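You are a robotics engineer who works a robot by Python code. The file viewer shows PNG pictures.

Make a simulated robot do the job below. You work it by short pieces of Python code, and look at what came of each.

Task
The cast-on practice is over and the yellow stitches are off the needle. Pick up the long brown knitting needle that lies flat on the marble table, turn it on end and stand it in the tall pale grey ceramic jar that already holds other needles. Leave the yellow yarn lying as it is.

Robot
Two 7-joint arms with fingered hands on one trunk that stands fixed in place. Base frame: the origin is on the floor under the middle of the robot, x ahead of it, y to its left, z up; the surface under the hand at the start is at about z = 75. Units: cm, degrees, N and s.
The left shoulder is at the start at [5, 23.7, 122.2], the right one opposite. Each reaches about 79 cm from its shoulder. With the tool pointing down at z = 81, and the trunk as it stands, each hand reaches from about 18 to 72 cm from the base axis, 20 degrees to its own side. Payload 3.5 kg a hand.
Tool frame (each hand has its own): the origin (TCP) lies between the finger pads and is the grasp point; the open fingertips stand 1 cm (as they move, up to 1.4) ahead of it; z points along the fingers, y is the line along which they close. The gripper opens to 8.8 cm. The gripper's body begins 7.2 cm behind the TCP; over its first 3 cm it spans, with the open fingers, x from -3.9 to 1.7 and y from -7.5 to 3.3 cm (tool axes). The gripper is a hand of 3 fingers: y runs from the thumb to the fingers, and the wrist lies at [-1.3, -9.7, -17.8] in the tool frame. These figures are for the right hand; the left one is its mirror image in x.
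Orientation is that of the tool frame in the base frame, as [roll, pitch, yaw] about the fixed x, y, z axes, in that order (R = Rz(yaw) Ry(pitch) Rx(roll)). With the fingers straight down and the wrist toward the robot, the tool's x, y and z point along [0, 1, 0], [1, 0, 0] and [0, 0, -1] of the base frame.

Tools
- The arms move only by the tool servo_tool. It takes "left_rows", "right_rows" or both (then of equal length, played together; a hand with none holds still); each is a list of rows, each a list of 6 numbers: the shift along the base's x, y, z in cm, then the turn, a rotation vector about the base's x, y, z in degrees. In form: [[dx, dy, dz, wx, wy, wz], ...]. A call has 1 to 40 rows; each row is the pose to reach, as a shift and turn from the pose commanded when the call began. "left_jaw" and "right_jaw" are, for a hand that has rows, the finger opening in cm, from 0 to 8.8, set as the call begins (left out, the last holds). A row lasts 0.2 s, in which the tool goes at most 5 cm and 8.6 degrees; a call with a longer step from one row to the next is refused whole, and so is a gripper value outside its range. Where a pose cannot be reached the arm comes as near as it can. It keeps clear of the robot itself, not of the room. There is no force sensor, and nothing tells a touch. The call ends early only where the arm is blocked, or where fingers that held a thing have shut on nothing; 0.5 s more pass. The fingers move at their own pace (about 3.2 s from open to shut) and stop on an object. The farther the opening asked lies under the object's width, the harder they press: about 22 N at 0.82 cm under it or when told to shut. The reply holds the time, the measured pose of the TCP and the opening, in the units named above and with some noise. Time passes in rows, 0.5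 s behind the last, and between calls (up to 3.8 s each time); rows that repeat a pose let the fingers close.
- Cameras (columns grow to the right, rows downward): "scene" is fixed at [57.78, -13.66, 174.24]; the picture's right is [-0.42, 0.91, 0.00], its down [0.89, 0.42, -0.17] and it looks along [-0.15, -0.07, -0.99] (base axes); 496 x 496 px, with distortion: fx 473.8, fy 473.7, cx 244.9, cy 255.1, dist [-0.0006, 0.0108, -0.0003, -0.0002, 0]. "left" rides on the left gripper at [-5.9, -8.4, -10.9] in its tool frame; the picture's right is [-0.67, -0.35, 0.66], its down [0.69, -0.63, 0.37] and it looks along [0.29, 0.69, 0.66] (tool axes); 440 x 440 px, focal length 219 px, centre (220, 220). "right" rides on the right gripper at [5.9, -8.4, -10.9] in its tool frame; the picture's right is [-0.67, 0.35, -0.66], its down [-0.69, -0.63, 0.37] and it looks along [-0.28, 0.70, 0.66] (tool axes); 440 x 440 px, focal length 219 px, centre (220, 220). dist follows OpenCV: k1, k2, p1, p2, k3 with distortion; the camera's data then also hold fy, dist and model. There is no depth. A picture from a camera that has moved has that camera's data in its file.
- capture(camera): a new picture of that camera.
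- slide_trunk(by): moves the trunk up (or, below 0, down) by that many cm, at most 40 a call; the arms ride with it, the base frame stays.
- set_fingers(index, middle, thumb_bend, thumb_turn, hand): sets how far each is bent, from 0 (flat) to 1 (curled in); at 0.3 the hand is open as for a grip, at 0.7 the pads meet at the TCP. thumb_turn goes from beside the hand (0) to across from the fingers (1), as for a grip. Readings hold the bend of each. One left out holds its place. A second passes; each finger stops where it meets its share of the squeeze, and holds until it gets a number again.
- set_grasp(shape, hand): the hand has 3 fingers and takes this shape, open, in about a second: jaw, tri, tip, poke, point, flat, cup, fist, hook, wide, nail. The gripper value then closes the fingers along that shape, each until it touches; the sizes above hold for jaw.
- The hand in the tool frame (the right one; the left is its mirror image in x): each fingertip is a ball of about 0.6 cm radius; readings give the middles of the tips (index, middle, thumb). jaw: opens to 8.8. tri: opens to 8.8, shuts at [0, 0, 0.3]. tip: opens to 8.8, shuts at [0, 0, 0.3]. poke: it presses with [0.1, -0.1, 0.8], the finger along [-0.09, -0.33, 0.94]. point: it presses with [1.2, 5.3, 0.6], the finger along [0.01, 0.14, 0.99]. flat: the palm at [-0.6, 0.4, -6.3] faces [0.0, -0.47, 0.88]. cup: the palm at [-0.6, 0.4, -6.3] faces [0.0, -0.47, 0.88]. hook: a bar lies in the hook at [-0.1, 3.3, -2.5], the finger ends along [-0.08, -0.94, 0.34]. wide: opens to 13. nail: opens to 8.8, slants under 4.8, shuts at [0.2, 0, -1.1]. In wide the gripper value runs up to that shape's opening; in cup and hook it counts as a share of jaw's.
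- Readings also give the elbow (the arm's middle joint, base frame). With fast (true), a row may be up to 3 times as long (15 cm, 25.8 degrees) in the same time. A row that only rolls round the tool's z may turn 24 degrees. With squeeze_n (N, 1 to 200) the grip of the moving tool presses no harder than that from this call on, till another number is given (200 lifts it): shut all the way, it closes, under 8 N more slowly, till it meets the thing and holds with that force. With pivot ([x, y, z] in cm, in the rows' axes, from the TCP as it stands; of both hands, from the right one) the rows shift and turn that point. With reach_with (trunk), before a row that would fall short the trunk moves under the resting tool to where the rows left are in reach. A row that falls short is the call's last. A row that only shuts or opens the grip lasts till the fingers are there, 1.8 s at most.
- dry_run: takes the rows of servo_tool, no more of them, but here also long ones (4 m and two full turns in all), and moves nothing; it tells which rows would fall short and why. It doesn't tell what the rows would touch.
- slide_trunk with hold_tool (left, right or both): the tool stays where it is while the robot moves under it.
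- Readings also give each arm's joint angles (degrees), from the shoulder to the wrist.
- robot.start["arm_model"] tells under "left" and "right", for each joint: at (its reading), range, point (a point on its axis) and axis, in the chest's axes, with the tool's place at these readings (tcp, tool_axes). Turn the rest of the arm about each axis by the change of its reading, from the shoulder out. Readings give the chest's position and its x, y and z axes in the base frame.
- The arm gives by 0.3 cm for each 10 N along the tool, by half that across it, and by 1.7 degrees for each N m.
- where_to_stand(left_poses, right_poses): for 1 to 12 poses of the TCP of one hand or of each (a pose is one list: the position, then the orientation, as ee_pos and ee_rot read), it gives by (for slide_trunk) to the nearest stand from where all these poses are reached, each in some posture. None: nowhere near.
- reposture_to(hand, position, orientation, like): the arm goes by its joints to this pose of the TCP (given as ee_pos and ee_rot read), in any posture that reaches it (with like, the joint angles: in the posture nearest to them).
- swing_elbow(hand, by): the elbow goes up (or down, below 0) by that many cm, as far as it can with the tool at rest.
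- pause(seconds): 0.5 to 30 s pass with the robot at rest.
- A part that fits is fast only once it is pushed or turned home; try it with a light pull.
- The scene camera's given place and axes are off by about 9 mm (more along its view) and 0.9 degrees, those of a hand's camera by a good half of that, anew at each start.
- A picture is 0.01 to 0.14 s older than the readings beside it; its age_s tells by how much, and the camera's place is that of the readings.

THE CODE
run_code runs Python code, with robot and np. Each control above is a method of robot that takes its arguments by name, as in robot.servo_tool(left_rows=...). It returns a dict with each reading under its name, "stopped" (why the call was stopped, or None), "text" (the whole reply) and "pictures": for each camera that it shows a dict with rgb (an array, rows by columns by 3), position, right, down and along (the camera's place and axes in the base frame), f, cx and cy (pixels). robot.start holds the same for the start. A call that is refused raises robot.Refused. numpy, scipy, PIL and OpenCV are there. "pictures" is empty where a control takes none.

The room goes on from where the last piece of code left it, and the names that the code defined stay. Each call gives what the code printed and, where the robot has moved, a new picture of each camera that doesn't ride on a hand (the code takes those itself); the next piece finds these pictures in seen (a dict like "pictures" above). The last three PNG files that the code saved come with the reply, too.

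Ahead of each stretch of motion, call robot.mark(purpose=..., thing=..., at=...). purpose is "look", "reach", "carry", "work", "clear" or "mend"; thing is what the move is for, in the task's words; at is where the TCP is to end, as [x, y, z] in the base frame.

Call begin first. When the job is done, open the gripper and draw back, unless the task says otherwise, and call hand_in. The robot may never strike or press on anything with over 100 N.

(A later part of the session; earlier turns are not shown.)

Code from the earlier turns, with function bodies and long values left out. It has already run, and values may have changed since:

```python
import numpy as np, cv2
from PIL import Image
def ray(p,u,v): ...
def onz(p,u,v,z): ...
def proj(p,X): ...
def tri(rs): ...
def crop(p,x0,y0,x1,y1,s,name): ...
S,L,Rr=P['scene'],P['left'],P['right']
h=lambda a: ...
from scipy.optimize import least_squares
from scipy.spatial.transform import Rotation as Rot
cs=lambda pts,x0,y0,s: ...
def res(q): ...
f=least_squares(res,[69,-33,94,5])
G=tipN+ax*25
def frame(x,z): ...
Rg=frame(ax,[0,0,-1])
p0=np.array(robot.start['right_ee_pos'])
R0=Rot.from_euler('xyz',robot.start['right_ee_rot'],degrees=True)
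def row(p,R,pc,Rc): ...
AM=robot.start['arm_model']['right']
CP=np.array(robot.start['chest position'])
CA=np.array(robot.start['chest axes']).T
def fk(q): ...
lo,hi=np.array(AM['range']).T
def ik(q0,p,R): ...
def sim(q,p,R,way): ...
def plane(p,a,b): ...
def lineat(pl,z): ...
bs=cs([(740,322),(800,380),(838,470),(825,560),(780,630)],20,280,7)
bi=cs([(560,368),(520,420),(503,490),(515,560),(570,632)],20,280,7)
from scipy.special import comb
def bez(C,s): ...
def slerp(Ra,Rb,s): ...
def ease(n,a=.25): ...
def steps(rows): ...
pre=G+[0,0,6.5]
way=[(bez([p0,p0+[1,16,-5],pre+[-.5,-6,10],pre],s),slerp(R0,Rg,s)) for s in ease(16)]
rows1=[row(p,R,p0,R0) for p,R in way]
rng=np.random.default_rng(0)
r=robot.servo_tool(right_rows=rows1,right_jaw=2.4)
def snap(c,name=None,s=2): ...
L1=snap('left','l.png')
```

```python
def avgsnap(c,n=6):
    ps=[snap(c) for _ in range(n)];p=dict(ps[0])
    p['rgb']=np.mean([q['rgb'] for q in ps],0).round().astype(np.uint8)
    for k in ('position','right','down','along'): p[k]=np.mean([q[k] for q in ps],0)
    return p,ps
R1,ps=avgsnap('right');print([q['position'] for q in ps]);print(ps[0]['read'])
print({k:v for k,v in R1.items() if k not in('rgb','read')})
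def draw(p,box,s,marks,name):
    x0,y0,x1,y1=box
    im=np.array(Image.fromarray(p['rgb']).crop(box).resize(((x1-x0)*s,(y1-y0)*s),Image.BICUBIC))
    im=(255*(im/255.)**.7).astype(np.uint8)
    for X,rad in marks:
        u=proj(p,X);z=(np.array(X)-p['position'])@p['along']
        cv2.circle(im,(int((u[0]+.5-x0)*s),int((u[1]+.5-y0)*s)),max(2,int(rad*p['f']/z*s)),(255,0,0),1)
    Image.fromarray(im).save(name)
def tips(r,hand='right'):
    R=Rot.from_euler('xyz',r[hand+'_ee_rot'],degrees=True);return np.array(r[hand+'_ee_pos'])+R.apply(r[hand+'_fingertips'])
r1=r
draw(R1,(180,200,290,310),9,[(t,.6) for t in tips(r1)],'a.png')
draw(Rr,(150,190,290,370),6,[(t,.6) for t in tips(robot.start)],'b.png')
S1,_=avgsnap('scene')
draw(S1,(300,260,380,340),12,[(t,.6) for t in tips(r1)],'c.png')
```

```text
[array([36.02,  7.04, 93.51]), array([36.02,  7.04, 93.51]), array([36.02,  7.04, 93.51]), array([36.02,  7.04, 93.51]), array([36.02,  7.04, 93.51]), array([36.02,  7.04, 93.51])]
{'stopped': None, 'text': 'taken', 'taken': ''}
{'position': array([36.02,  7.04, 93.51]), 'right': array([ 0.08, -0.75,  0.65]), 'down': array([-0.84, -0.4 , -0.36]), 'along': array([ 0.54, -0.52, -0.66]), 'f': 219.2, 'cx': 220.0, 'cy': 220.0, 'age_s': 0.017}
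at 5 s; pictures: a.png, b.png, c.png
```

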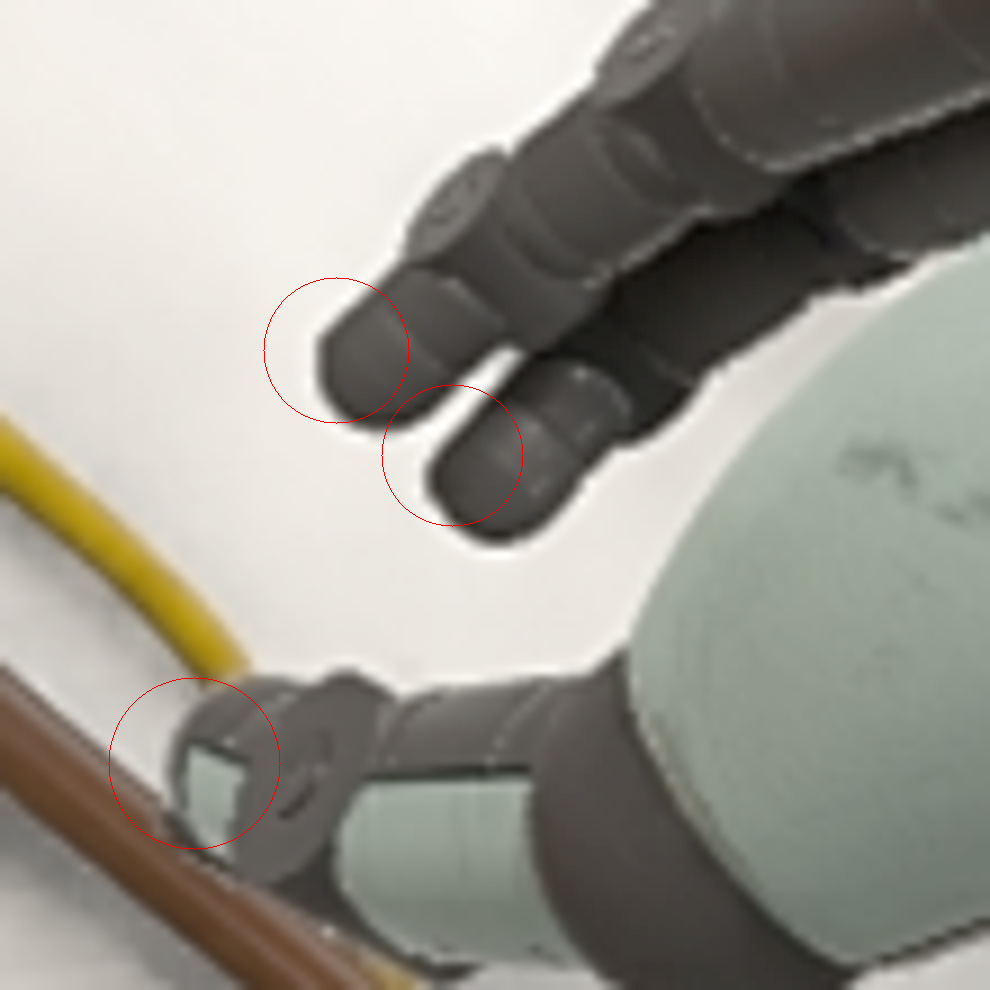

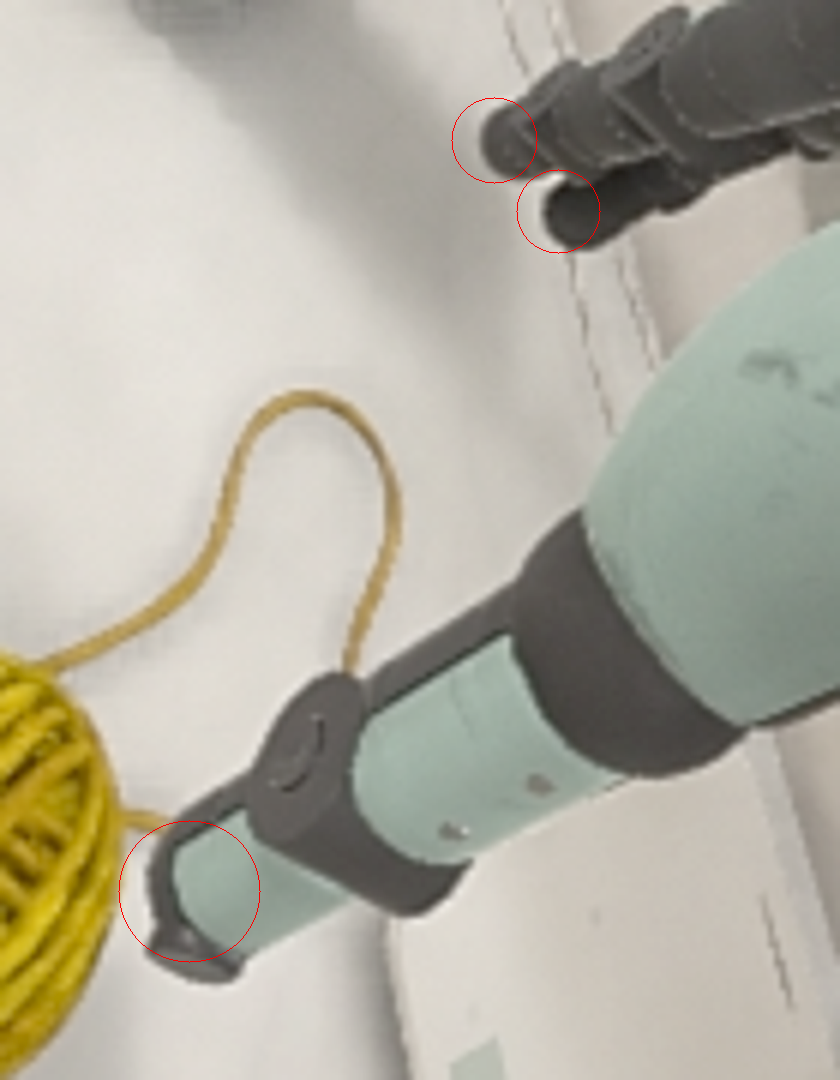

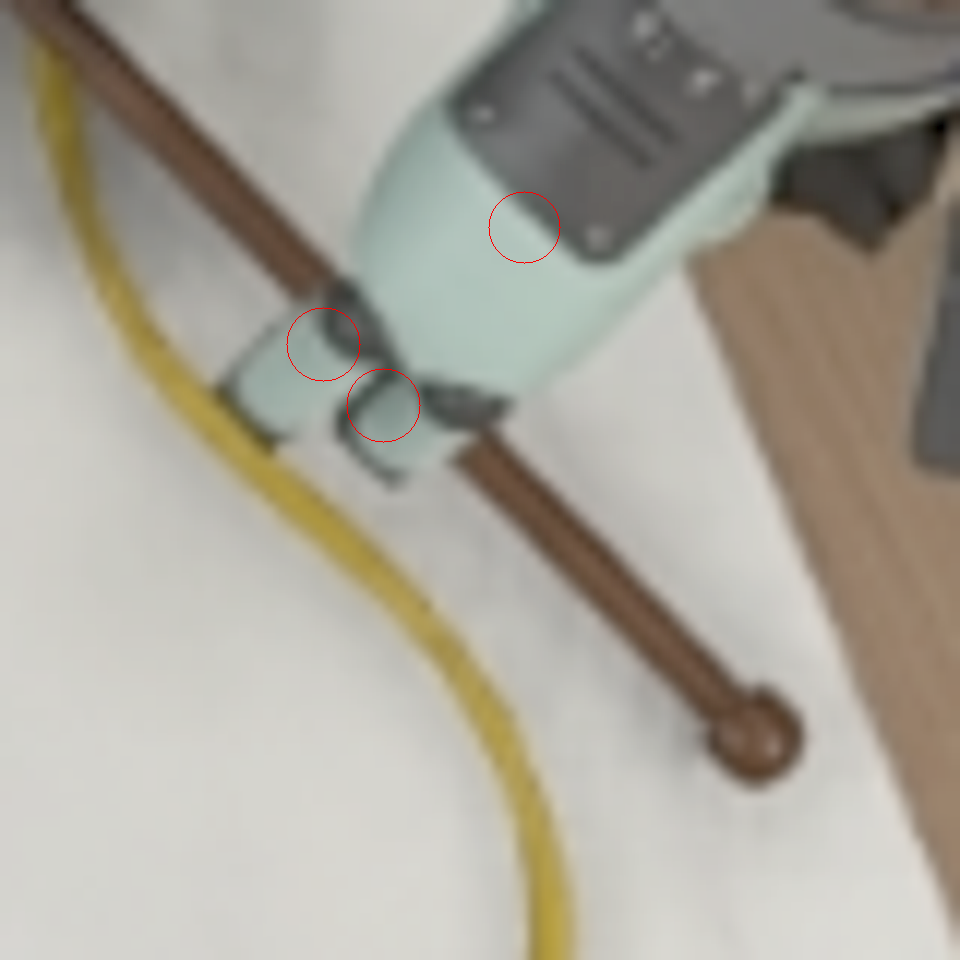

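```python
def corr(p,e):
    B=np.array([p['right'],p['down'],p['along']]).T
    q=dict(p);q['position']=p['position']+B@e[:3];B2=B@Rot.from_rotvec(np.radians(e[3:6])).as_matrix()
    q['right'],q['down'],q['along']=B2.T;return q
views={'S':(S,'scene'),'L':(L,'left'),'L1':(L1,'left'),'R0':(Rr,'right'),'R1':(R1,'right')}
obs={'knob':{'S':cs([(755,738)],300,260,12)[0],'L':h((798,778)),'L1':h((799,777)),'R1':h((168,404))},
'tip':{'S':cs([(110,142)],230,180,6)[0],'R1':h((656,807))},
'yarnend':{'S':h((609,714)),'L':h((756,557)),'L1':h((757,556)),'R1':h((380,320))},
'penciltip':{'S':h((381,900)),'L':h((657,291)),'R0':h((272,178)),'R1':h((514,221))},
'pencilend':{'S':h((550,853)),'L':h((629,437)),'R0':h((110,94)),'R1':h((405,190))},
'red1':{'S':h((574,709)),'L':h((781,515)),'R0':h((8,146)),'R1':h((424,336))},
'red2':{'S':h((587,791)),'L':h((669,492)),'R0':h((36,89)),'R1':h((384,233))},
'lightknob':{'S':cs([(248,176)],20,280,7)[0],'R0':cs([(790,258)],140,80,6)[0]},
'darkknob':{'S':cs([(135,214)],20,280,7)[0],'R0':cs([(836,285)],140,80,6)[0]},
'button':{'L':h((584,192)),'R0':h((379,174)),'R1':h((549,158))},
'bookc':{'S':h((566,879)),'L':h((600,443)),'R0':h((102,70)),'R1':h((390,155))},
'stain':{'S':h((681,792)),'L':h((625,584)),'R1':h((250,180))},
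'thread':{'S':h((474,745)),'L':h((780,393)),'R0':h((156,201)),'R1':h((496,320))},
}
known=[]
for t,a,sg in zip(r1['right_fingertips'],cs([(384,364),(497,476),(252,775)],180,200,9),(.6,.6,1.2)): known.append(('R1',r1,t,a,sg))
for t,a,sg in zip(robot.start['right_fingertips'],cs([(520,142),(584,212),(215,890)],150,190,6),(.6,.6,2)): known.append(('R0',robot.start,t,a,sg))
def BA():
    cams=['scene','left','right'];vn=list(views);on=list(obs)
    def unpack(x):
        E={c:x[6*i:6*i+6] for i,c in enumerate(cams)};N={v:x[18+6*i:24+6*i] for i,v in enumerate(vn)}
        X={k:x[18+6*len(vn)+3*i:][:3] for i,k in enumerate(on)};return E,N,X
    def res(x):
        E,N,X=unpack(x);V={v:corr(views[v][0],E[views[v][1]]+N[v]) for v in vn};o=[]
        for k in on:
            for v,a in obs[k].items(): o+=list((proj(V[v],X[k])-a)/.6)
        for v,rd,t,a,sg in known:
            Xw=np.array(rd['right_ee_pos'])+Rot.from_euler('xyz',rd['right_ee_rot'],degrees=True).apply(t)
            o+=list((proj(corr(views[v][0],E[views[v][1]]),Xw)-a)/sg)
        o+=list(E['scene']/[.5,.5,.9,.55,.55,.55])+list(E['left']/.33)+list(E['right']/.33)
        for v in vn: o+=list(N[v]/(.001 if views[v][1]=='scene' else .08))
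        return o
    x0=np.r_[np.zeros(18+6*len(vn)),np.concatenate([tri([ray(views[v][0],*a) for v,a in obs[k].items()])[0] for k in on])]
    f=least_squares(res,x0);sd=np.sqrt(np.diag(np.linalg.inv(f.jac.T@f.jac)))
    E,N,X=unpack(f.x);_,_,SX=unpack(sd);print('cost',f.cost,len(f.fun)-len(x0));print(E)
    for k in on: print(k,X[k],SX[k])
    return E,{v:corr(views[v][0],E[views[v][1]]+N[v]) for v in vn},X
E,V,X=BA()
print('length',np.linalg.norm(X['knob']-X['tip']))
axn=(X['knob']-X['tip'])/np.linalg.norm(X['knob']-X['tip'])
draw(V['R1'],(50,170,350,420),3,[(X['knob'],.85)]+[(X['tip']+axn*t,.45) for t in range(0,34,3)],'a.png')
for a in [(300,452),(350,493),(400,540),(460,665)]:
    Y=onz(V['R1'],*h(a),75.3)-X['tip'];print('yarn along/side',Y@axn,Y@np.cross(axn,[0,0,1]))
```

```text
cost 19.12874698159556 61
{'scene': array([ 0.03,  0.28,  0.26, -0.05, -0.24, -0.2 ]), 'left': array([-0.01, -0.08,  0.16,  0.03,  0.04,  0.14]), 'right': array([-0.29, -0.01,  0.04,  0.23, -0.24, -0.01])}
knob [45.49  6.98 75.85] [0.15 0.12 0.25]
tip [ 32.91 -24.95  76.25] [0.14 0.22 0.2 ]
yarnend [56.97 -1.02 75.36] [0.17 0.13 0.2 ]
penciltip [ 83.09 -14.03  75.48] [0.23 0.18 0.24]
pencilend [71.97 -0.78 75.38] [0.2  0.15 0.21]
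red1 [58.21 -4.49 75.32] [0.16 0.13 0.18]
red2 [64.96  0.15 75.51] [0.18 0.14 0.19]
lightknob [ 66.18 -41.18 103.33] [0.27 0.15 0.17]
darkknob [ 67.9  -42.87 103.36] [0.28 0.16 0.18]
button [103.29 -19.77  77.17] [0.43 0.24 0.33]
bookc [73.37  1.53 75.95] [0.21 0.15 0.21]
stain [61.09  8.56 75.17] [0.2  0.13 0.21]
thread [ 65.98 -12.07  74.89] [0.18 0.15 0.19]
length 34.316201800997064
yarn along/side 29.37452641867643 2.6460499784810376
yarn along/side 26.28345166916802 2.785509190025494
yarn along/side 22.726483173964503 2.6726414987774447
yarn along/side 16.601674951245993 -0.43364755705663144
at 5 s; pictures: a.png
```

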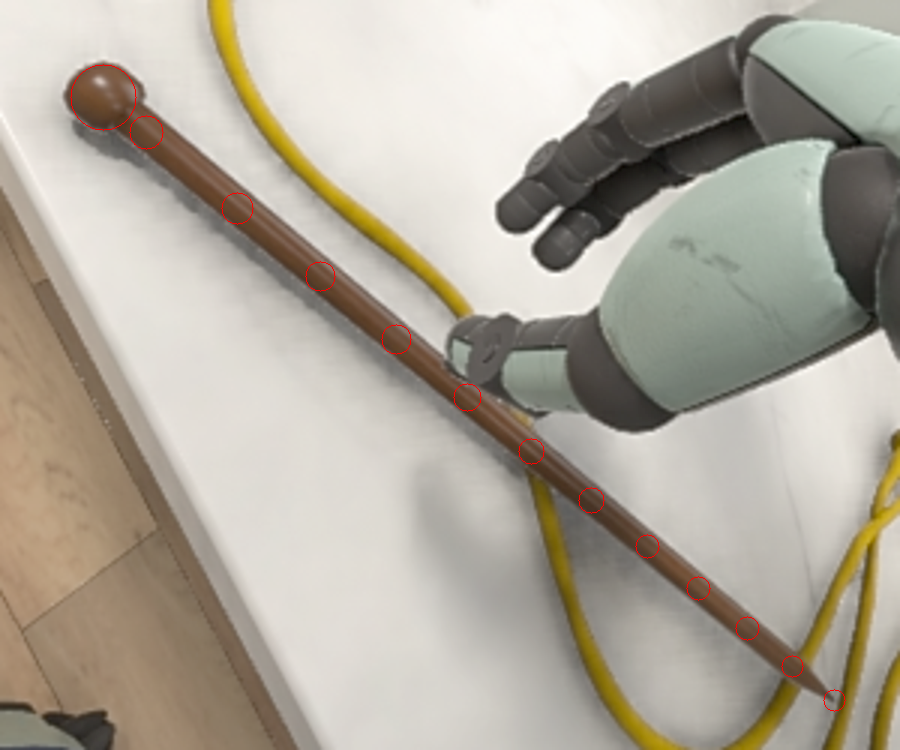

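```python
G=X['tip']+axn*25.3;G[2]=76.05
Rg2=frame([axn[0],axn[1],0],[0,0,-1])
pc=np.array([41.69,-1.55,82.55]);Rc=Rot.from_euler('xyz',[180,0,68.1],degrees=True)
def go(way,**kw):
    global pc,Rc
    rows=[row(p,R,pc,Rc) for p,R in way]
    r=robot.servo_tool(right_rows=rows,**kw)
    pc,Rc=np.array(way[-1][0],float),way[-1][1]
    print('stopped:',r['stopped'],'aim',pc,Rc.as_euler('xyz',degrees=True))
    print('\n'.join(l for l in r['text'].split('\n') if not l.startswith('left_') or 'ee_pos' in l))
    return r
robot.mark(purpose='reach',thing='long brown knitting needle',at=[float(v) for v in G])
r2=go([(bez([pc,G+[0,0,3.3],G],s),slerp(Rc,Rg2,s)) for s in ease(6,.35)],right_jaw=2.05)
R2=snap('right','r.png');R2c=corr(R2,E['right'])
draw(R2c,(170,190,300,320),7,[(t,.6) for t in tips(r2)]+[(X['tip']+axn*t,.45) for t in (19,22,28,30)],'a.png')
```

```text
stopped: None aim [42.18 -1.41 76.05] [180.     0.    68.51]
clock: 6.5
left_ee_pos: [55.9, 5.52, 106.37]
right_ee_pos: [42.19, -1.22, 75.96]
right_ee_rot: [180.0, 0.0, 68.2]
right_finger_gap: 2.07
right_shape: jaw
right_bend: [0.61, 0.61, 0.61, 1.0]
right_fingertips: [[0.51, 1.63, 0.33], [-0.92, 1.6, 0.31], [0.02, -1.64, 0.19]]
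right_joint angles: [47.3, 15.5, -76.1, 87.3, 44.4, -110.3, 140.3]
right_elbow: [26.04, -26.03, 100.12]
right joints allow a turn about the tool's z of: [50.0, -190.0]
trunk travel left (down, up): [-29.0, 16.4]
chest position: [-0.42, 0.04, 121.44]
chest axes: [[0.9971, 0.0, -0.0761], [0.0, 1.0, -0.0002], [0.0761, 0.0002, 0.9971]]
at 6 s; pictures: scene, r.png, a.png
```

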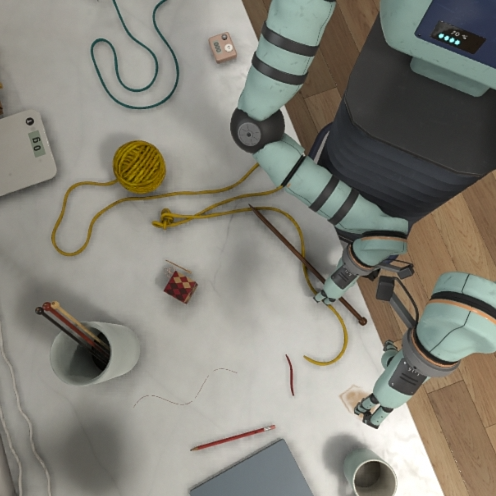

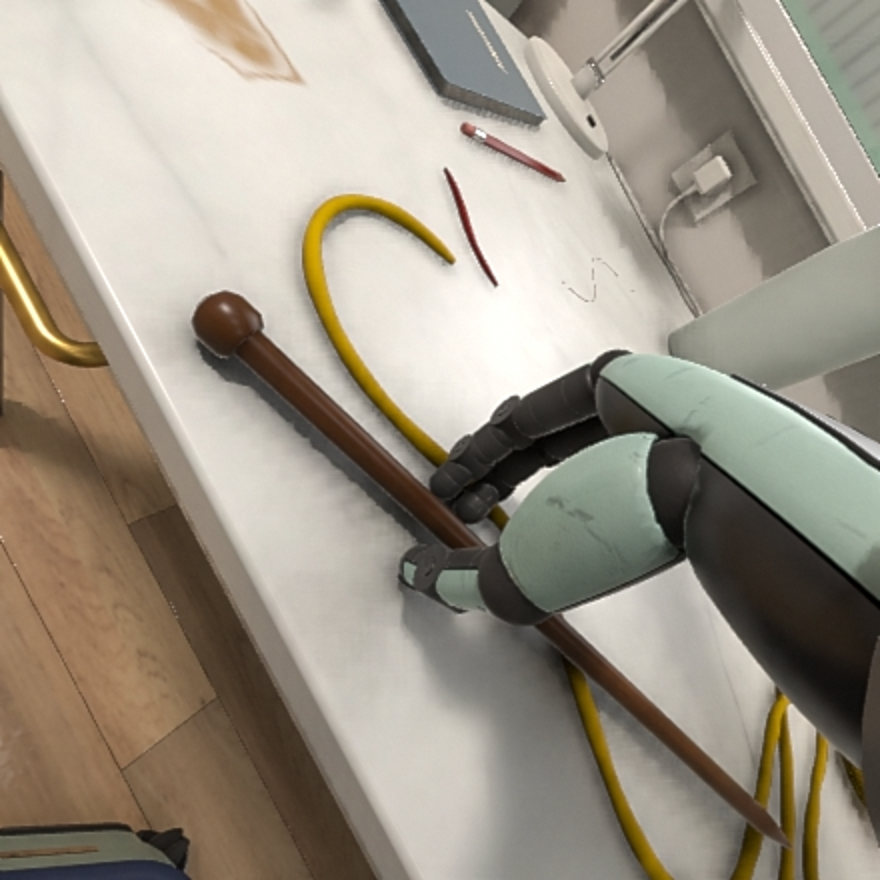

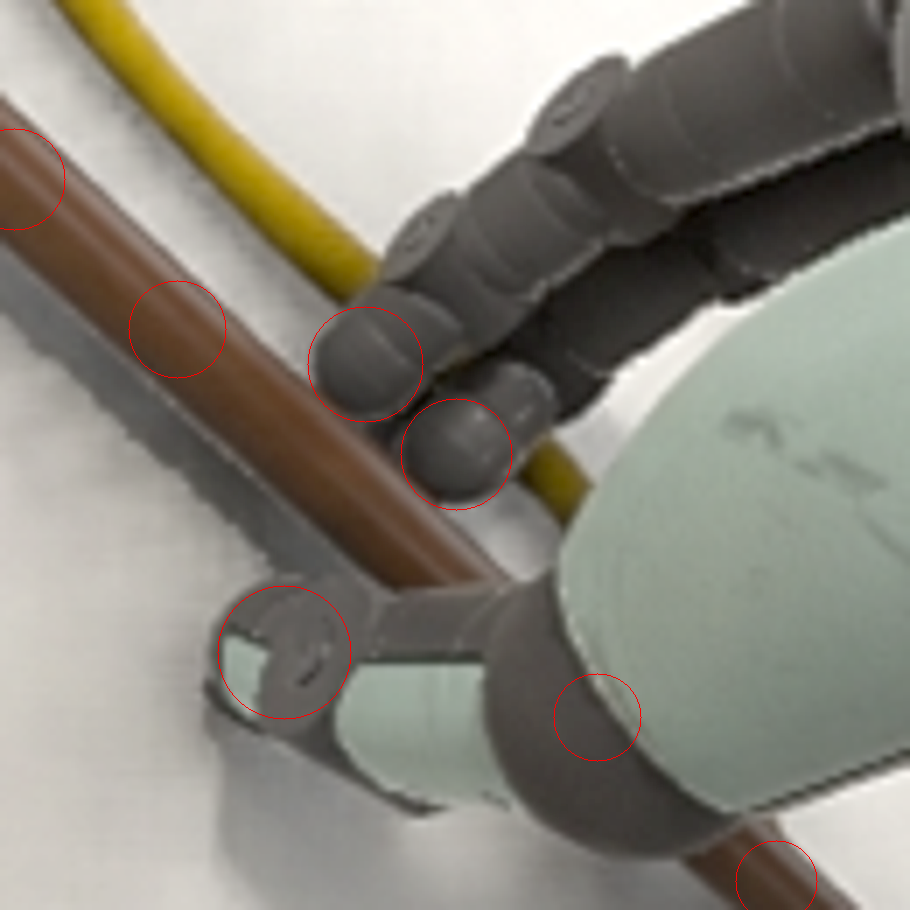

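```python
r3=go([(pc,Rc)],right_jaw=0,squeeze_n=14)
R3=snap('right','r.png');R3c=corr(R3,E['right'])
draw(R3c,(170,190,300,320),7,[(t,.6) for t in tips(r3)]+[(X['tip']+axn*t,.45) for t in (19,22,28,30)],'a.png')
```

```text
stopped: None aim [42.18 -1.41 76.05] [180.     0.    68.51]
clock: 8.0
left_ee_pos: [55.91, 5.51, 106.37]
right_ee_pos: [42.15, -1.42, 76.05]
right_ee_rot: [180.0, 0.0, 68.2]
right_finger_gap: 0.31
right_shape: jaw
right_bend: [0.71, 0.71, 0.72, 1.0]
right_fingertips: [[0.46, 0.51, 0.25], [-1.04, 0.34, 0.22], [0.0, -0.08, 0.0]]
right_joint angles: [47.3, 15.5, -76.1, 87.2, 44.3, -110.2, 140.4]
right_elbow: [26.04, -26.03, 100.12]
right joints allow a turn about the tool's z of: [50.0, -190.0]
trunk travel left (down, up): [-29.0, 16.4]
chest position: [-0.4, 0.04, 121.44]
chest axes: [[0.9971, 0.0, -0.0762], [0.0, 1.0, -0.0001], [0.0762, 0.0001, 0.9971]]
at 8 s; pictures: scene, r.png, a.png
```

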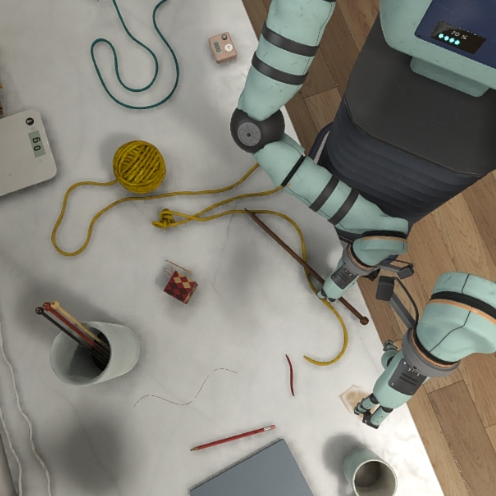

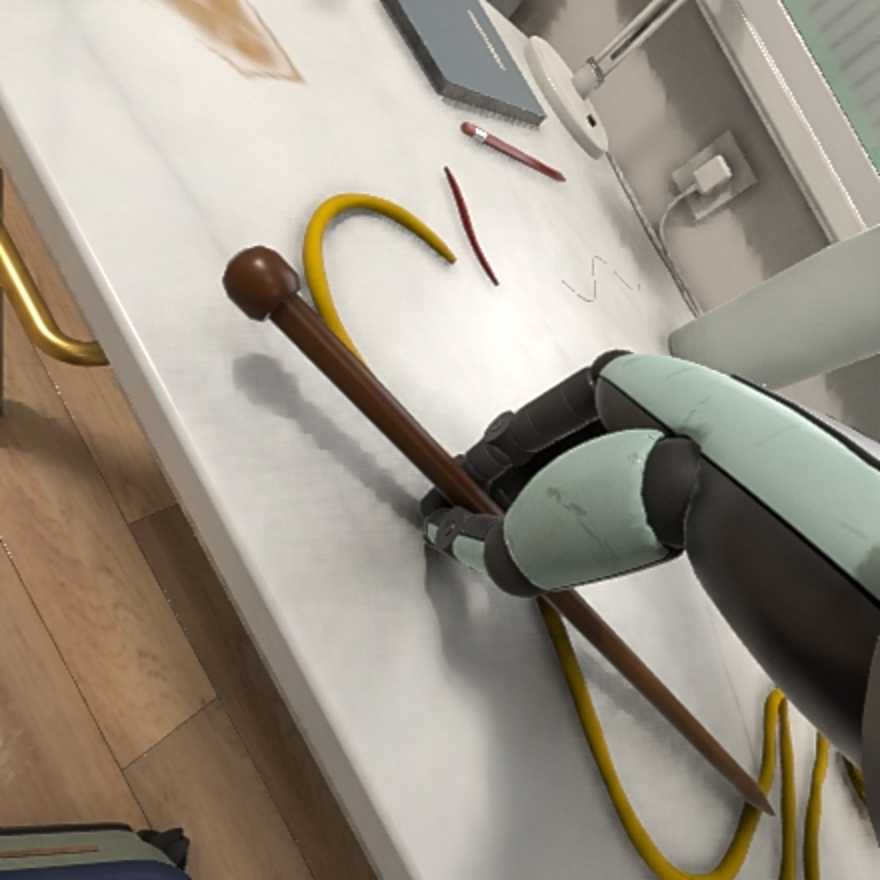

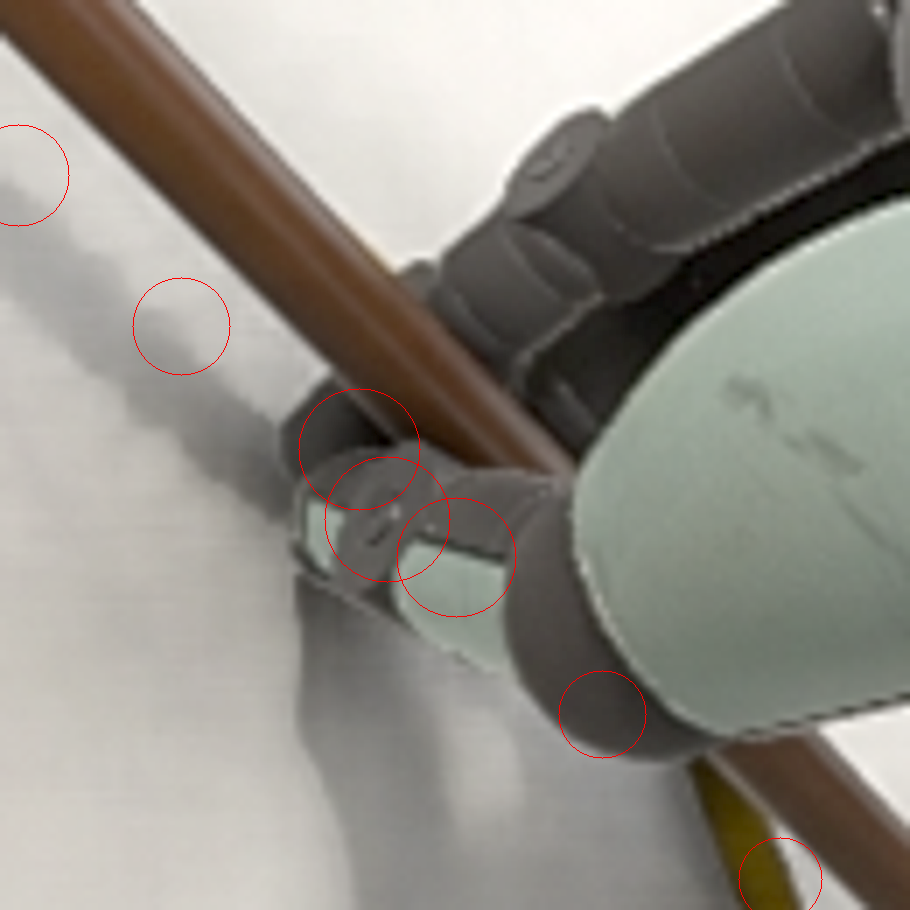

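```python
S3,_=avgsnap('scene');S3c=corr(S3,E['scene']);L3,_=avgsnap('left');R3,_=avgsnap('right');R3c=corr(R3,E['right'])
def sheet(items,name):
    ims=[]
    for p,box,s in items:
        a=np.array(Image.fromarray(p['rgb']).crop(box).resize(((box[2]-box[0])*s,(box[3]-box[1])*s),Image.BICUBIC))
        ims.append((255*(a/255.)**.7).astype(np.uint8))
    H=max(i.shape[0] for i in ims)
    Image.fromarray(np.hstack([np.pad(i,((0,H-i.shape[0]),(0,0),(0,0))) for i in ims])).save(name)
sheet([(S3,(230,190,270,230),12),(S3,(345,300,385,340),12)],'a.png')
sheet([(R3,(195,205,275,305),10)],'b.png')
sheet([(R3,(360,380,400,420),12),(R3,(108,120,152,164),11)],'c.png')
kn,e=tri([ray(S3c,364,320),ray(R3c,*h((261,283)))]);tp,e2=tri([ray(S3c,244.5,208.5),ray(R3c,*h((775,815)))])
print(kn,e,tp,e2,np.linalg.norm(kn-tp))
T=lambda Xw,r:Rot.from_euler('xyz',r['right_ee_rot'],degrees=True).inv().apply(Xw-np.array(r['right_ee_pos']))
print(T(kn,r3),T(tp,r3))
```

```text
[45.45  6.75 77.81] [np.float64(0.10999385737157331), np.float64(0.109993857371583)] [ 34.07 -25.19  75.6 ] [np.float64(0.10011659957482412), np.float64(0.10011659957482821)] 33.98298997594946
[ 8.81  0.03 -1.76] [-25.07   1.32   0.45]
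at 8 s; pictures: a.png, b.png, c.png
```

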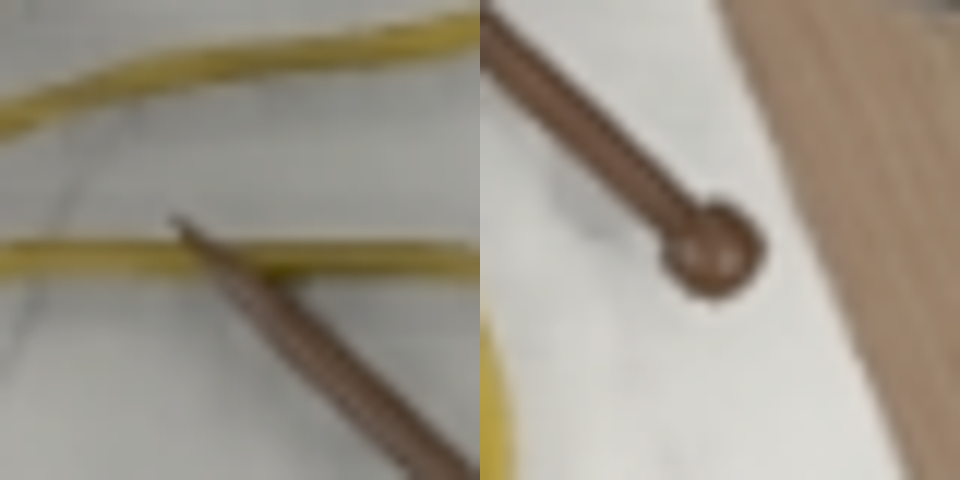

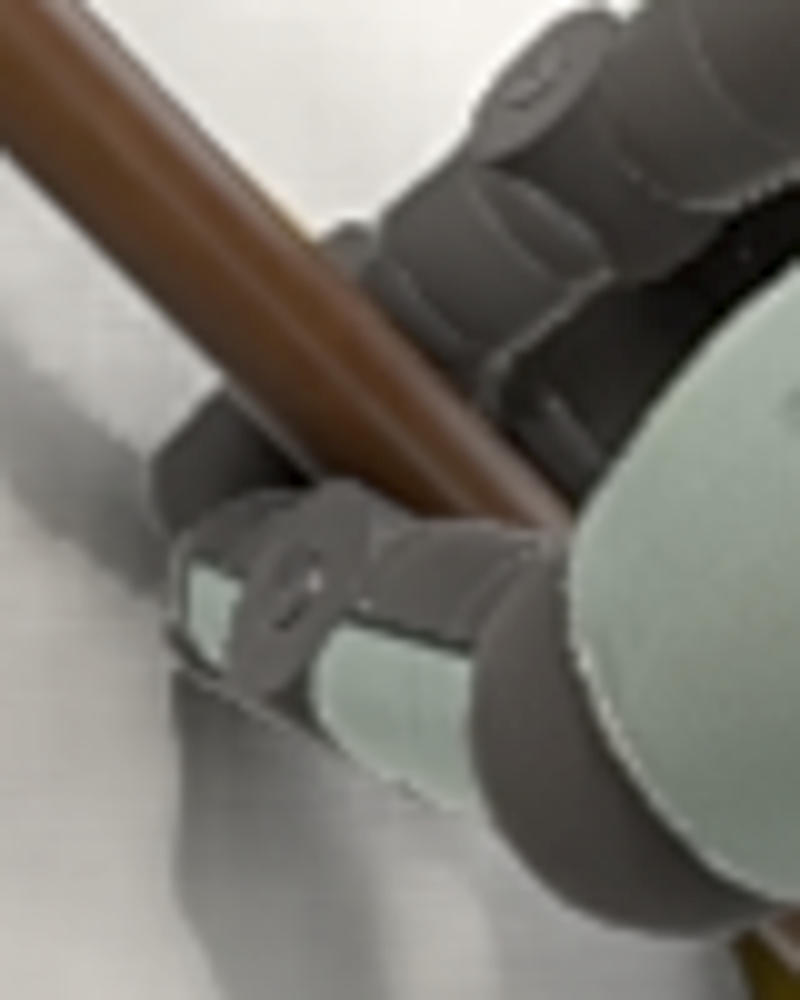

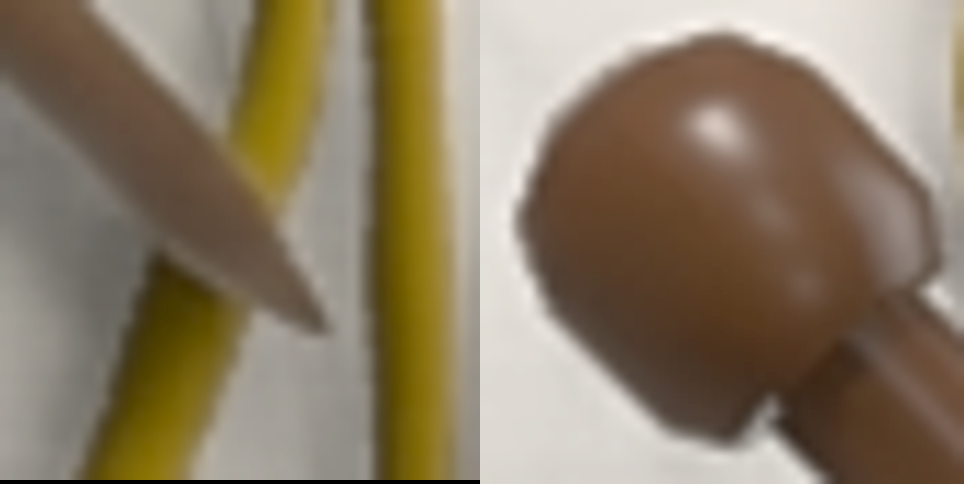

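```python
robot.mark(purpose='carry',thing='long brown knitting needle',at=[float(v) for v in pc+[0,0,3]])
r4=go([(pc+[0,0,z],Rc) for z in (.6,1.4,2.2,3.0)])
R4=snap('right','r.png');S4=snap('scene')
sheet([(S4,(230,180,390,340),6)],'a.png')
```

```text
stopped: None aim [42.18 -1.41 79.05] [180.     0.    68.51]
clock: 9.3
left_ee_pos: [55.9, 5.51, 106.37]
right_ee_pos: [41.96, -1.22, 79.09]
right_ee_rot: [180.0, 0.0, 68.2]
right_finger_gap: 0.33
right_shape: jaw
right_bend: [0.71, 0.72, 0.72, 1.0]
right_fingertips: [[0.43, 0.43, 0.18], [-0.92, 0.19, 0.09], [0.0, -0.08, 0.0]]
right_joint angles: [47.7, 16.7, -73.3, 92.9, 48.7, -117.5, 142.1]
right_elbow: [25.81, -26.74, 100.61]
right joints allow a turn about the tool's z of: [40.0, -240.0]
trunk travel left (down, up): [-29.0, 16.4]
chest position: [-0.42, 0.04, 121.48]
chest axes: [[0.9971, 0.0, -0.0757], [0.0, 1.0, -0.0001], [0.0757, 0.0001, 0.9971]]
at 9 s; pictures: scene, r.png, a.png
```

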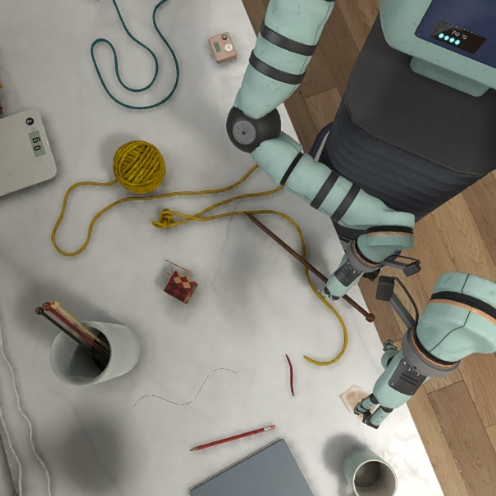

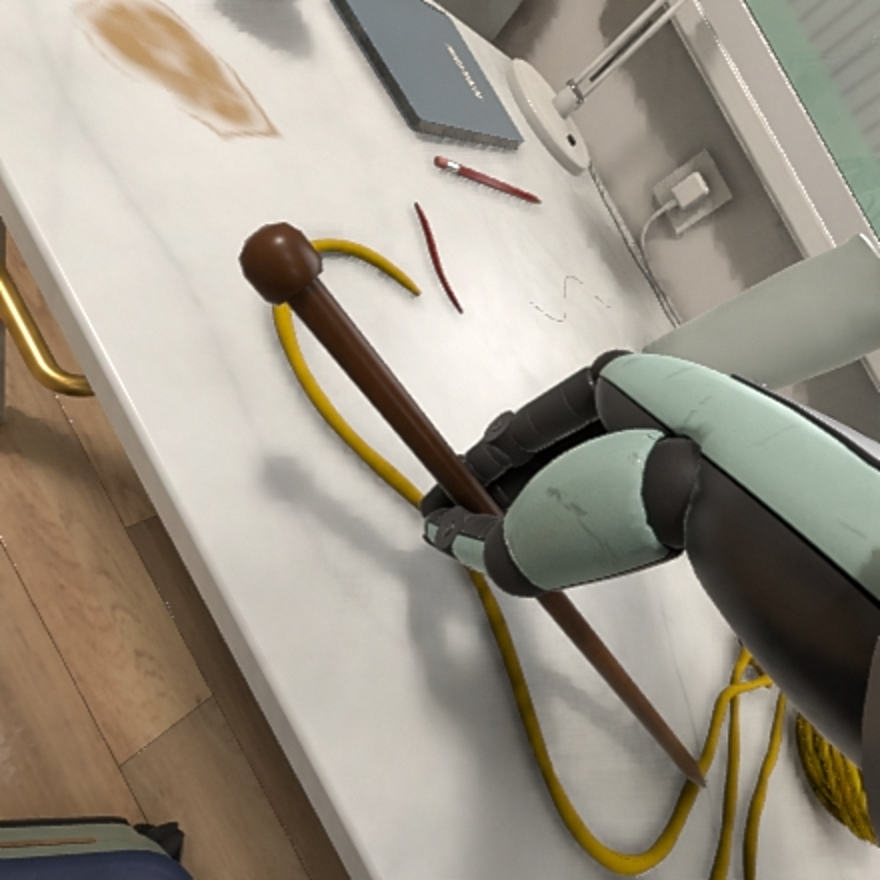

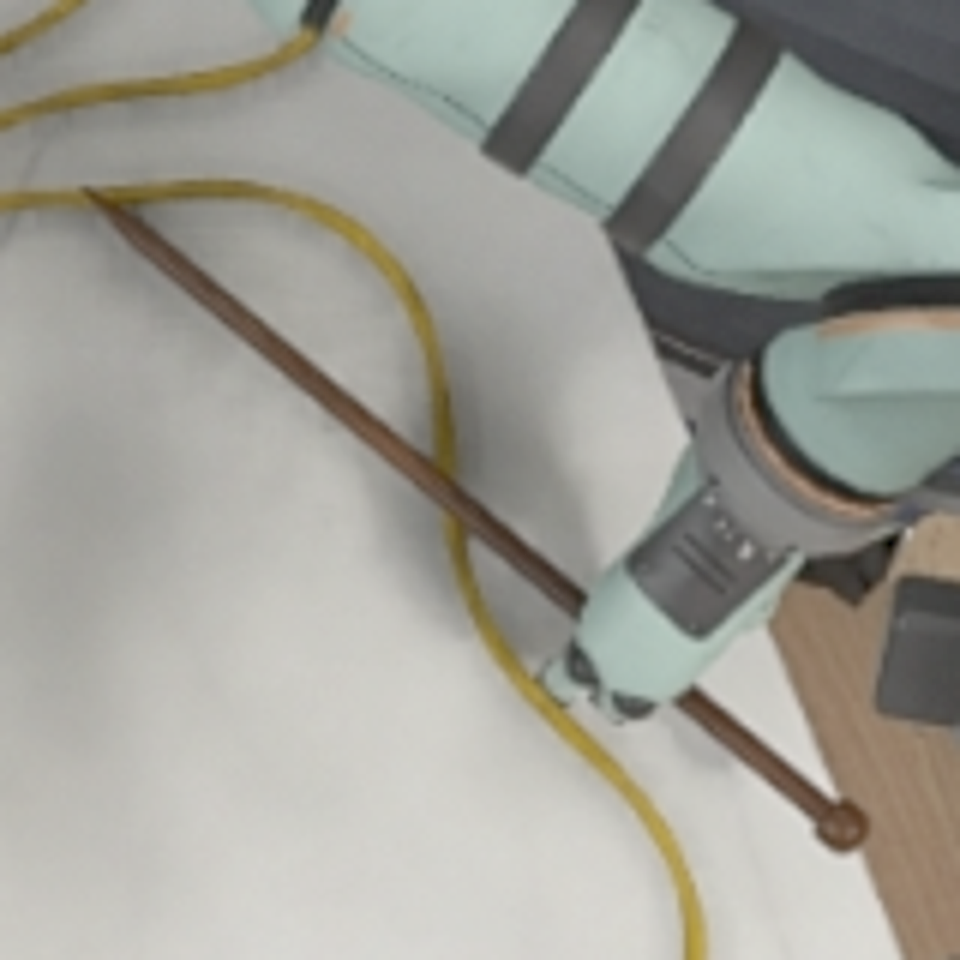

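```python
R4,_=avgsnap('right');R4c=corr(R4,E['right']);Sc=corr(S,E['scene'])
kn,e=tri([ray(Sc,*cs([(841,826)],230,180,6)[0]),ray(R4c,*h((280,263)))]);tp,e2=tri([ray(Sc,*cs([(80,186)],230,180,6)[0]),ray(R4c,*h((707,789)))])
print(kn,e,tp,e2,np.linalg.norm(kn-tp));print(T(kn,r4),T(tp,r4))
def bright(p,box,s,g=.5):
    a=np.array(Image.fromarray(p['rgb']).crop(box).resize(((box[2]-box[0])*s,(box[3]-box[1])*s),Image.BICUBIC))
    return (255*np.clip(a/140.,0,1)**g).astype(np.uint8)
Image.fromarray(np.hstack([bright(p,(195,195,275,310),6,.7) for p in (R2,R3,R4)])).save('a.png')
L4,_=avgsnap('left');sheet([(L4,(340,330,440,440),6)],'b.png')
sheet([(S,(85,70,165,175),6),(S,(345,330,435,435),6)],'c.png')
```

```text
[45.05  6.58 82.11] [np.float64(0.04274783181519737), np.float64(0.04274783181519444)] [ 34.59 -25.31  75.63] [np.float64(0.13803159047367464), np.float64(0.13803159047367822)] 34.172570127700126
[ 8.39 -0.03 -3.02] [-25.1    2.11   3.46]
at 9 s; pictures: a.png, b.png, c.png
```

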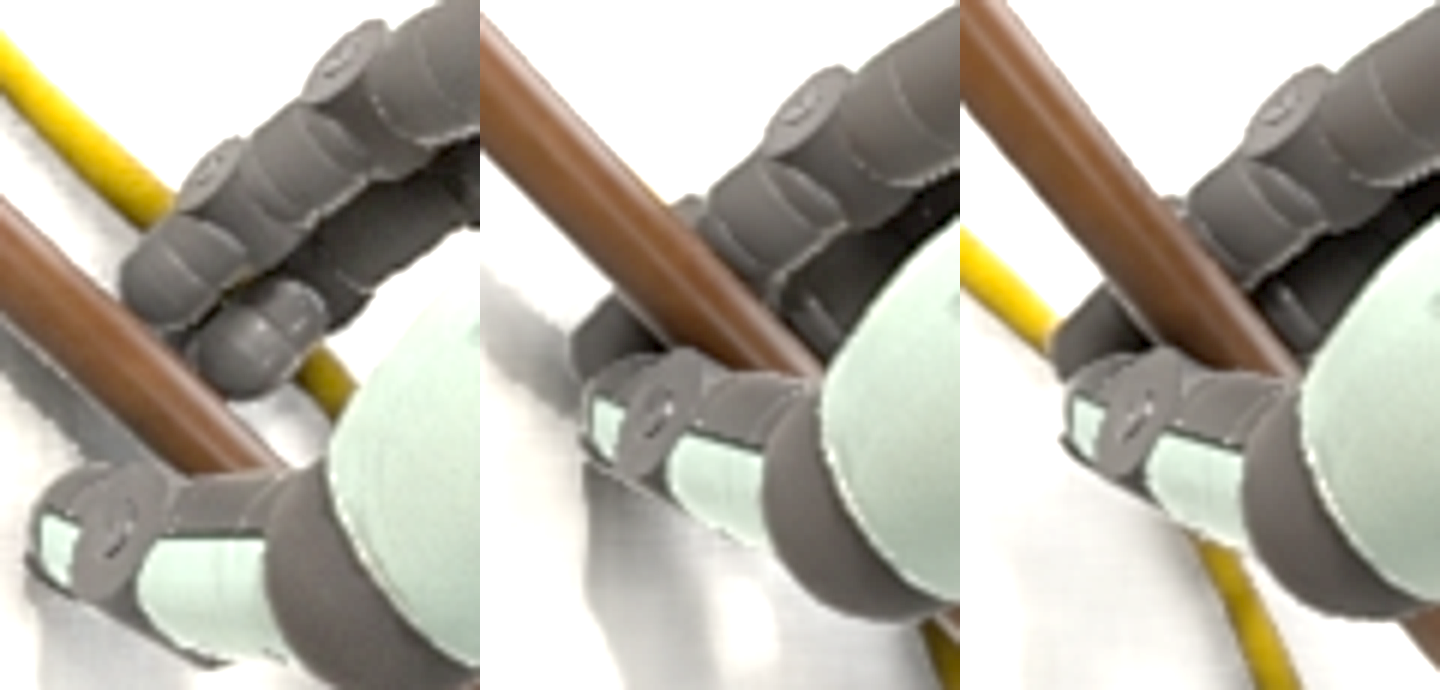

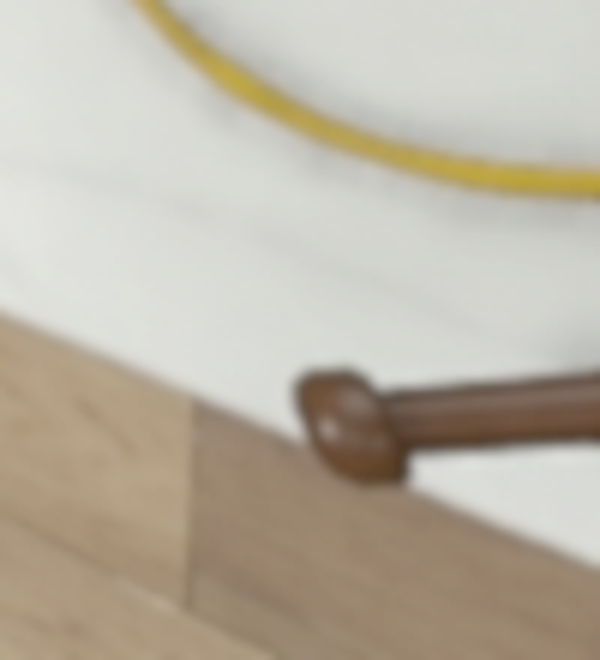

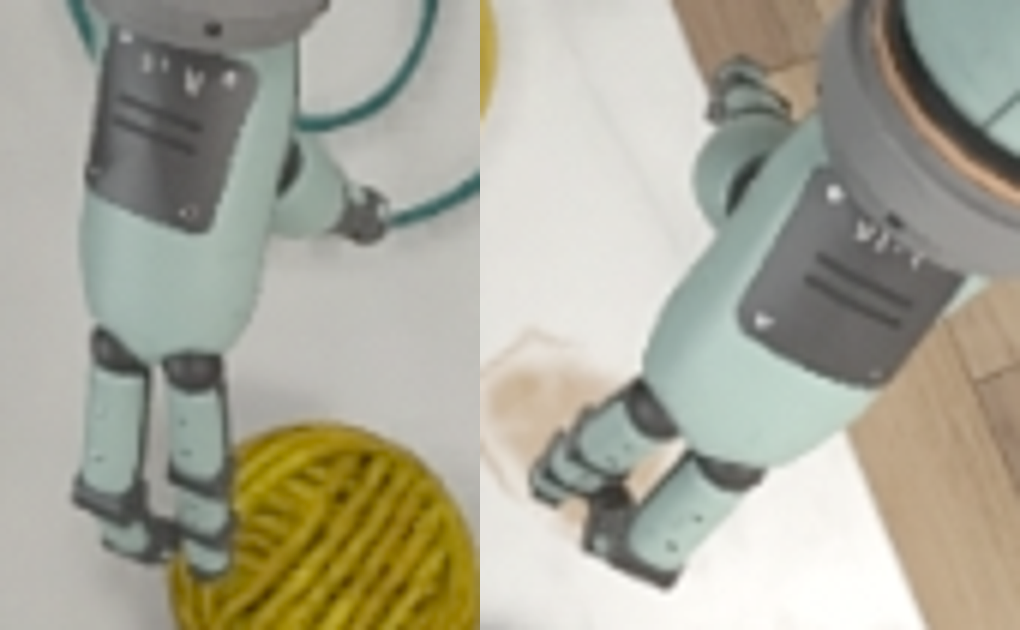

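```python
def toolcam():
    rd=robot.start;R=Rot.from_euler('xyz',rd['right_ee_rot'],degrees=True).inv();q=dict(Rr)
    ps=[];B=[]
    for p,rd in [(Rr,robot.start),(R1,r1),(R2,r2),(R3,r3),(R4,r4)]:
        R=Rot.from_euler('xyz',rd['right_ee_rot'],degrees=True).inv()
        ps.append(R.apply(p['position']-rd['right_ee_pos']));B.append(R.apply([p['right'],p['down'],p['along']]))
    print(np.array(ps))
    q['position']=np.mean(ps,0);q['right'],q['down'],q['along']=np.mean(B,0);return q
TC0=toolcam();TC=corr(TC0,E['right'])
def onx(u,v,x):
    o,d=ray(TC,u,v);return o+d*(x-o[0])/d[0]
for nm,a,x in [('idx DIP',(208,175),1.15),('idx PIP',(347,63),1.3),('idx ball',(168,280),.5),('mid ball',(245,350),-.9),('th IP',(120,525),.7),('th nail',(52,525),0),
  ('shut idx PIP',(805-480,108),1.3),('shut idx ball',(618-480,352),.5),('shut th IP',(658-480,410),.7),('shut th nail',(603-480,425),0)]:
    print(nm,onx(*cs([a],195,195,6)[0],x))
views['R2']=(R2,'right')
for k,a in {'knob':(227,323),'tip':(793,848),'yarnend':(454,262),'penciltip':(566,181),'pencilend':(462,126),'red1':(497,286),'red2':(446,168),'button':(592,121),'stain':(304,83),'bookc':(443,77)}.items(): obs[k]['R2']=h(a)
for t,a in zip(r2['right_fingertips'],cs([(168,280),(245,350)],195,195,6)): known.append(('R2',r2,t,a,1))
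E,V,X=BA();TC=corr(TC0,E['right'])
```

```text
[[  5.87  -8.27 -10.8 ]
 [  5.87  -8.46 -10.89]
 [  5.88  -8.36 -10.86]
 [  6.08  -8.42 -10.72]
 [  5.74  -8.33 -10.89]]
idx DIP [ 1.15  2.37 -0.71]
idx PIP [ 1.3   2.95 -2.82]
idx ball [0.5  1.65 0.28]
mid ball [-0.9   1.74  0.3 ]
th IP [ 0.7  -2.44 -1.4 ]
th nail [ 0.   -1.36  1.14]
shut idx PIP [ 1.3   2.17 -2.77]
shut idx ball [0.5  0.42 0.15]
shut th IP [ 0.7  -1.12 -1.51]
shut th nail [ 0.   -0.09  0.66]
cost 43.23614380168536 85
{'scene': array([ 0.06,  0.23,  0.23, -0.05, -0.22, -0.31]), 'left': array([-0.03, -0.04,  0.09, -0.07,  0.04,  0.16]), 'right': array([-0.28, -0.  ,  0.02,  0.23, -0.32, -0.04])}
knob [45.36  7.03 76.04] [0.13 0.1  0.19]
tip [ 32.88 -24.93  76.21] [0.12 0.21 0.15]
yarnend [56.85 -0.98 75.38] [0.15 0.11 0.15]
penciltip [ 83.03 -13.96  75.37] [0.2  0.16 0.2 ]
pencilend [71.9  -0.65 75.34] [0.18 0.13 0.17]
red1 [58.12 -4.41 75.28] [0.14 0.12 0.14]
red2 [64.87  0.24 75.4 ] [0.16 0.12 0.15]
lightknob [ 66.17 -41.13 103.29] [0.26 0.15 0.17]
darkknob [ 67.9  -42.83 103.32] [0.27 0.16 0.17]
button [103.22 -19.68  77.07] [0.37 0.23 0.28]
bookc [73.32  1.75 76.01] [0.19 0.13 0.17]
stain [60.98  8.56 75.16] [0.18 0.11 0.16]
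thread [ 65.9  -11.99  74.86] [0.16 0.13 0.17]
at 9 s; pictures: none, as the robot has not moved
```

```python
tgt=np.array([pc[0]-.1,pc[1]+.04,76.35])
robot.mark(purpose='mend',thing='long brown knitting needle',at=[float(v) for v in tgt])
r5=go([(pc+(tgt-pc)*s,Rc) for s in (.25,.6,.87,1)])
r5=go([(pc,Rc)],right_jaw=1.7)
R5,_=avgsnap('right');S5,_=avgsnap('scene');L5,_=avgsnap('left')
sheet([(R5,(0,0,440,440),2)],'r.png')
sheet([(S5,(230,180,390,340),6)],'a.png')
Image.fromarray(np.hstack([bright(p,(195,195,275,310),6,.7) for p in (R2,R5)])).save('b.png')
```

```text
stopped: None aim [42.08 -1.37 76.35] [180.     0.    68.51]
clock: 10.5
left_ee_pos: [55.9, 5.52, 106.36]
right_ee_pos: [42.05, -1.29, 76.35]
right_ee_rot: [180.0, 0.0, 68.2]
right_finger_gap: 0.3
right_shape: jaw
right_bend: [0.71, 0.72, 0.72, 1.0]
right_fingertips: [[0.43, 0.43, 0.18], [-0.92, 0.19, 0.09], [0.0, -0.08, 0.0]]
right_joint angles: [47.1, 15.7, -75.8, 88.2, 44.7, -111.4, 140.7]
right_elbow: [25.36, -26.22, 100.05]
right joints allow a turn about the tool's z of: [40.0, -200.0]
trunk travel left (down, up): [-29.0, 16.4]
chest position: [-0.42, 0.04, 121.47]
chest axes: [[0.9971, 0.0, -0.0758], [0.0, 1.0, -0.0002], [0.0758, 0.0002, 0.9971]]
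stopped: None aim [42.08 -1.37 76.35] [180.     0.    68.51]
clock: 11.4
left_ee_pos: [55.9, 5.51, 106.37]
right_ee_pos: [42.05, -1.32, 76.37]
right_ee_rot: [180.0, 0.0, 68.2]
right_finger_gap: 1.64
right_shape: jaw
right_bend: [0.63, 0.63, 0.63, 1.0]
right_fingertips: [[0.52, 1.39, 0.29], [-1.01, 1.35, 0.32], [0.07, -1.59, 0.14]]
right_joint angles: [47.1, 15.7, -75.8, 88.2, 44.7, -111.4, 140.7]
right_elbow: [25.36, -26.22, 100.05]
right joints allow a turn about the tool's z of: [40.0, -200.0]
trunk travel left (down, up): [-29.0, 16.4]
chest position: [-0.43, 0.04, 121.47]
chest axes: [[0.9971, 0.0, -0.0758], [0.0, 1.0, -0.0001], [0.0758, 0.0001, 0.9971]]
at 13 s; pictures: scene, r.png, a.png, b.png
```

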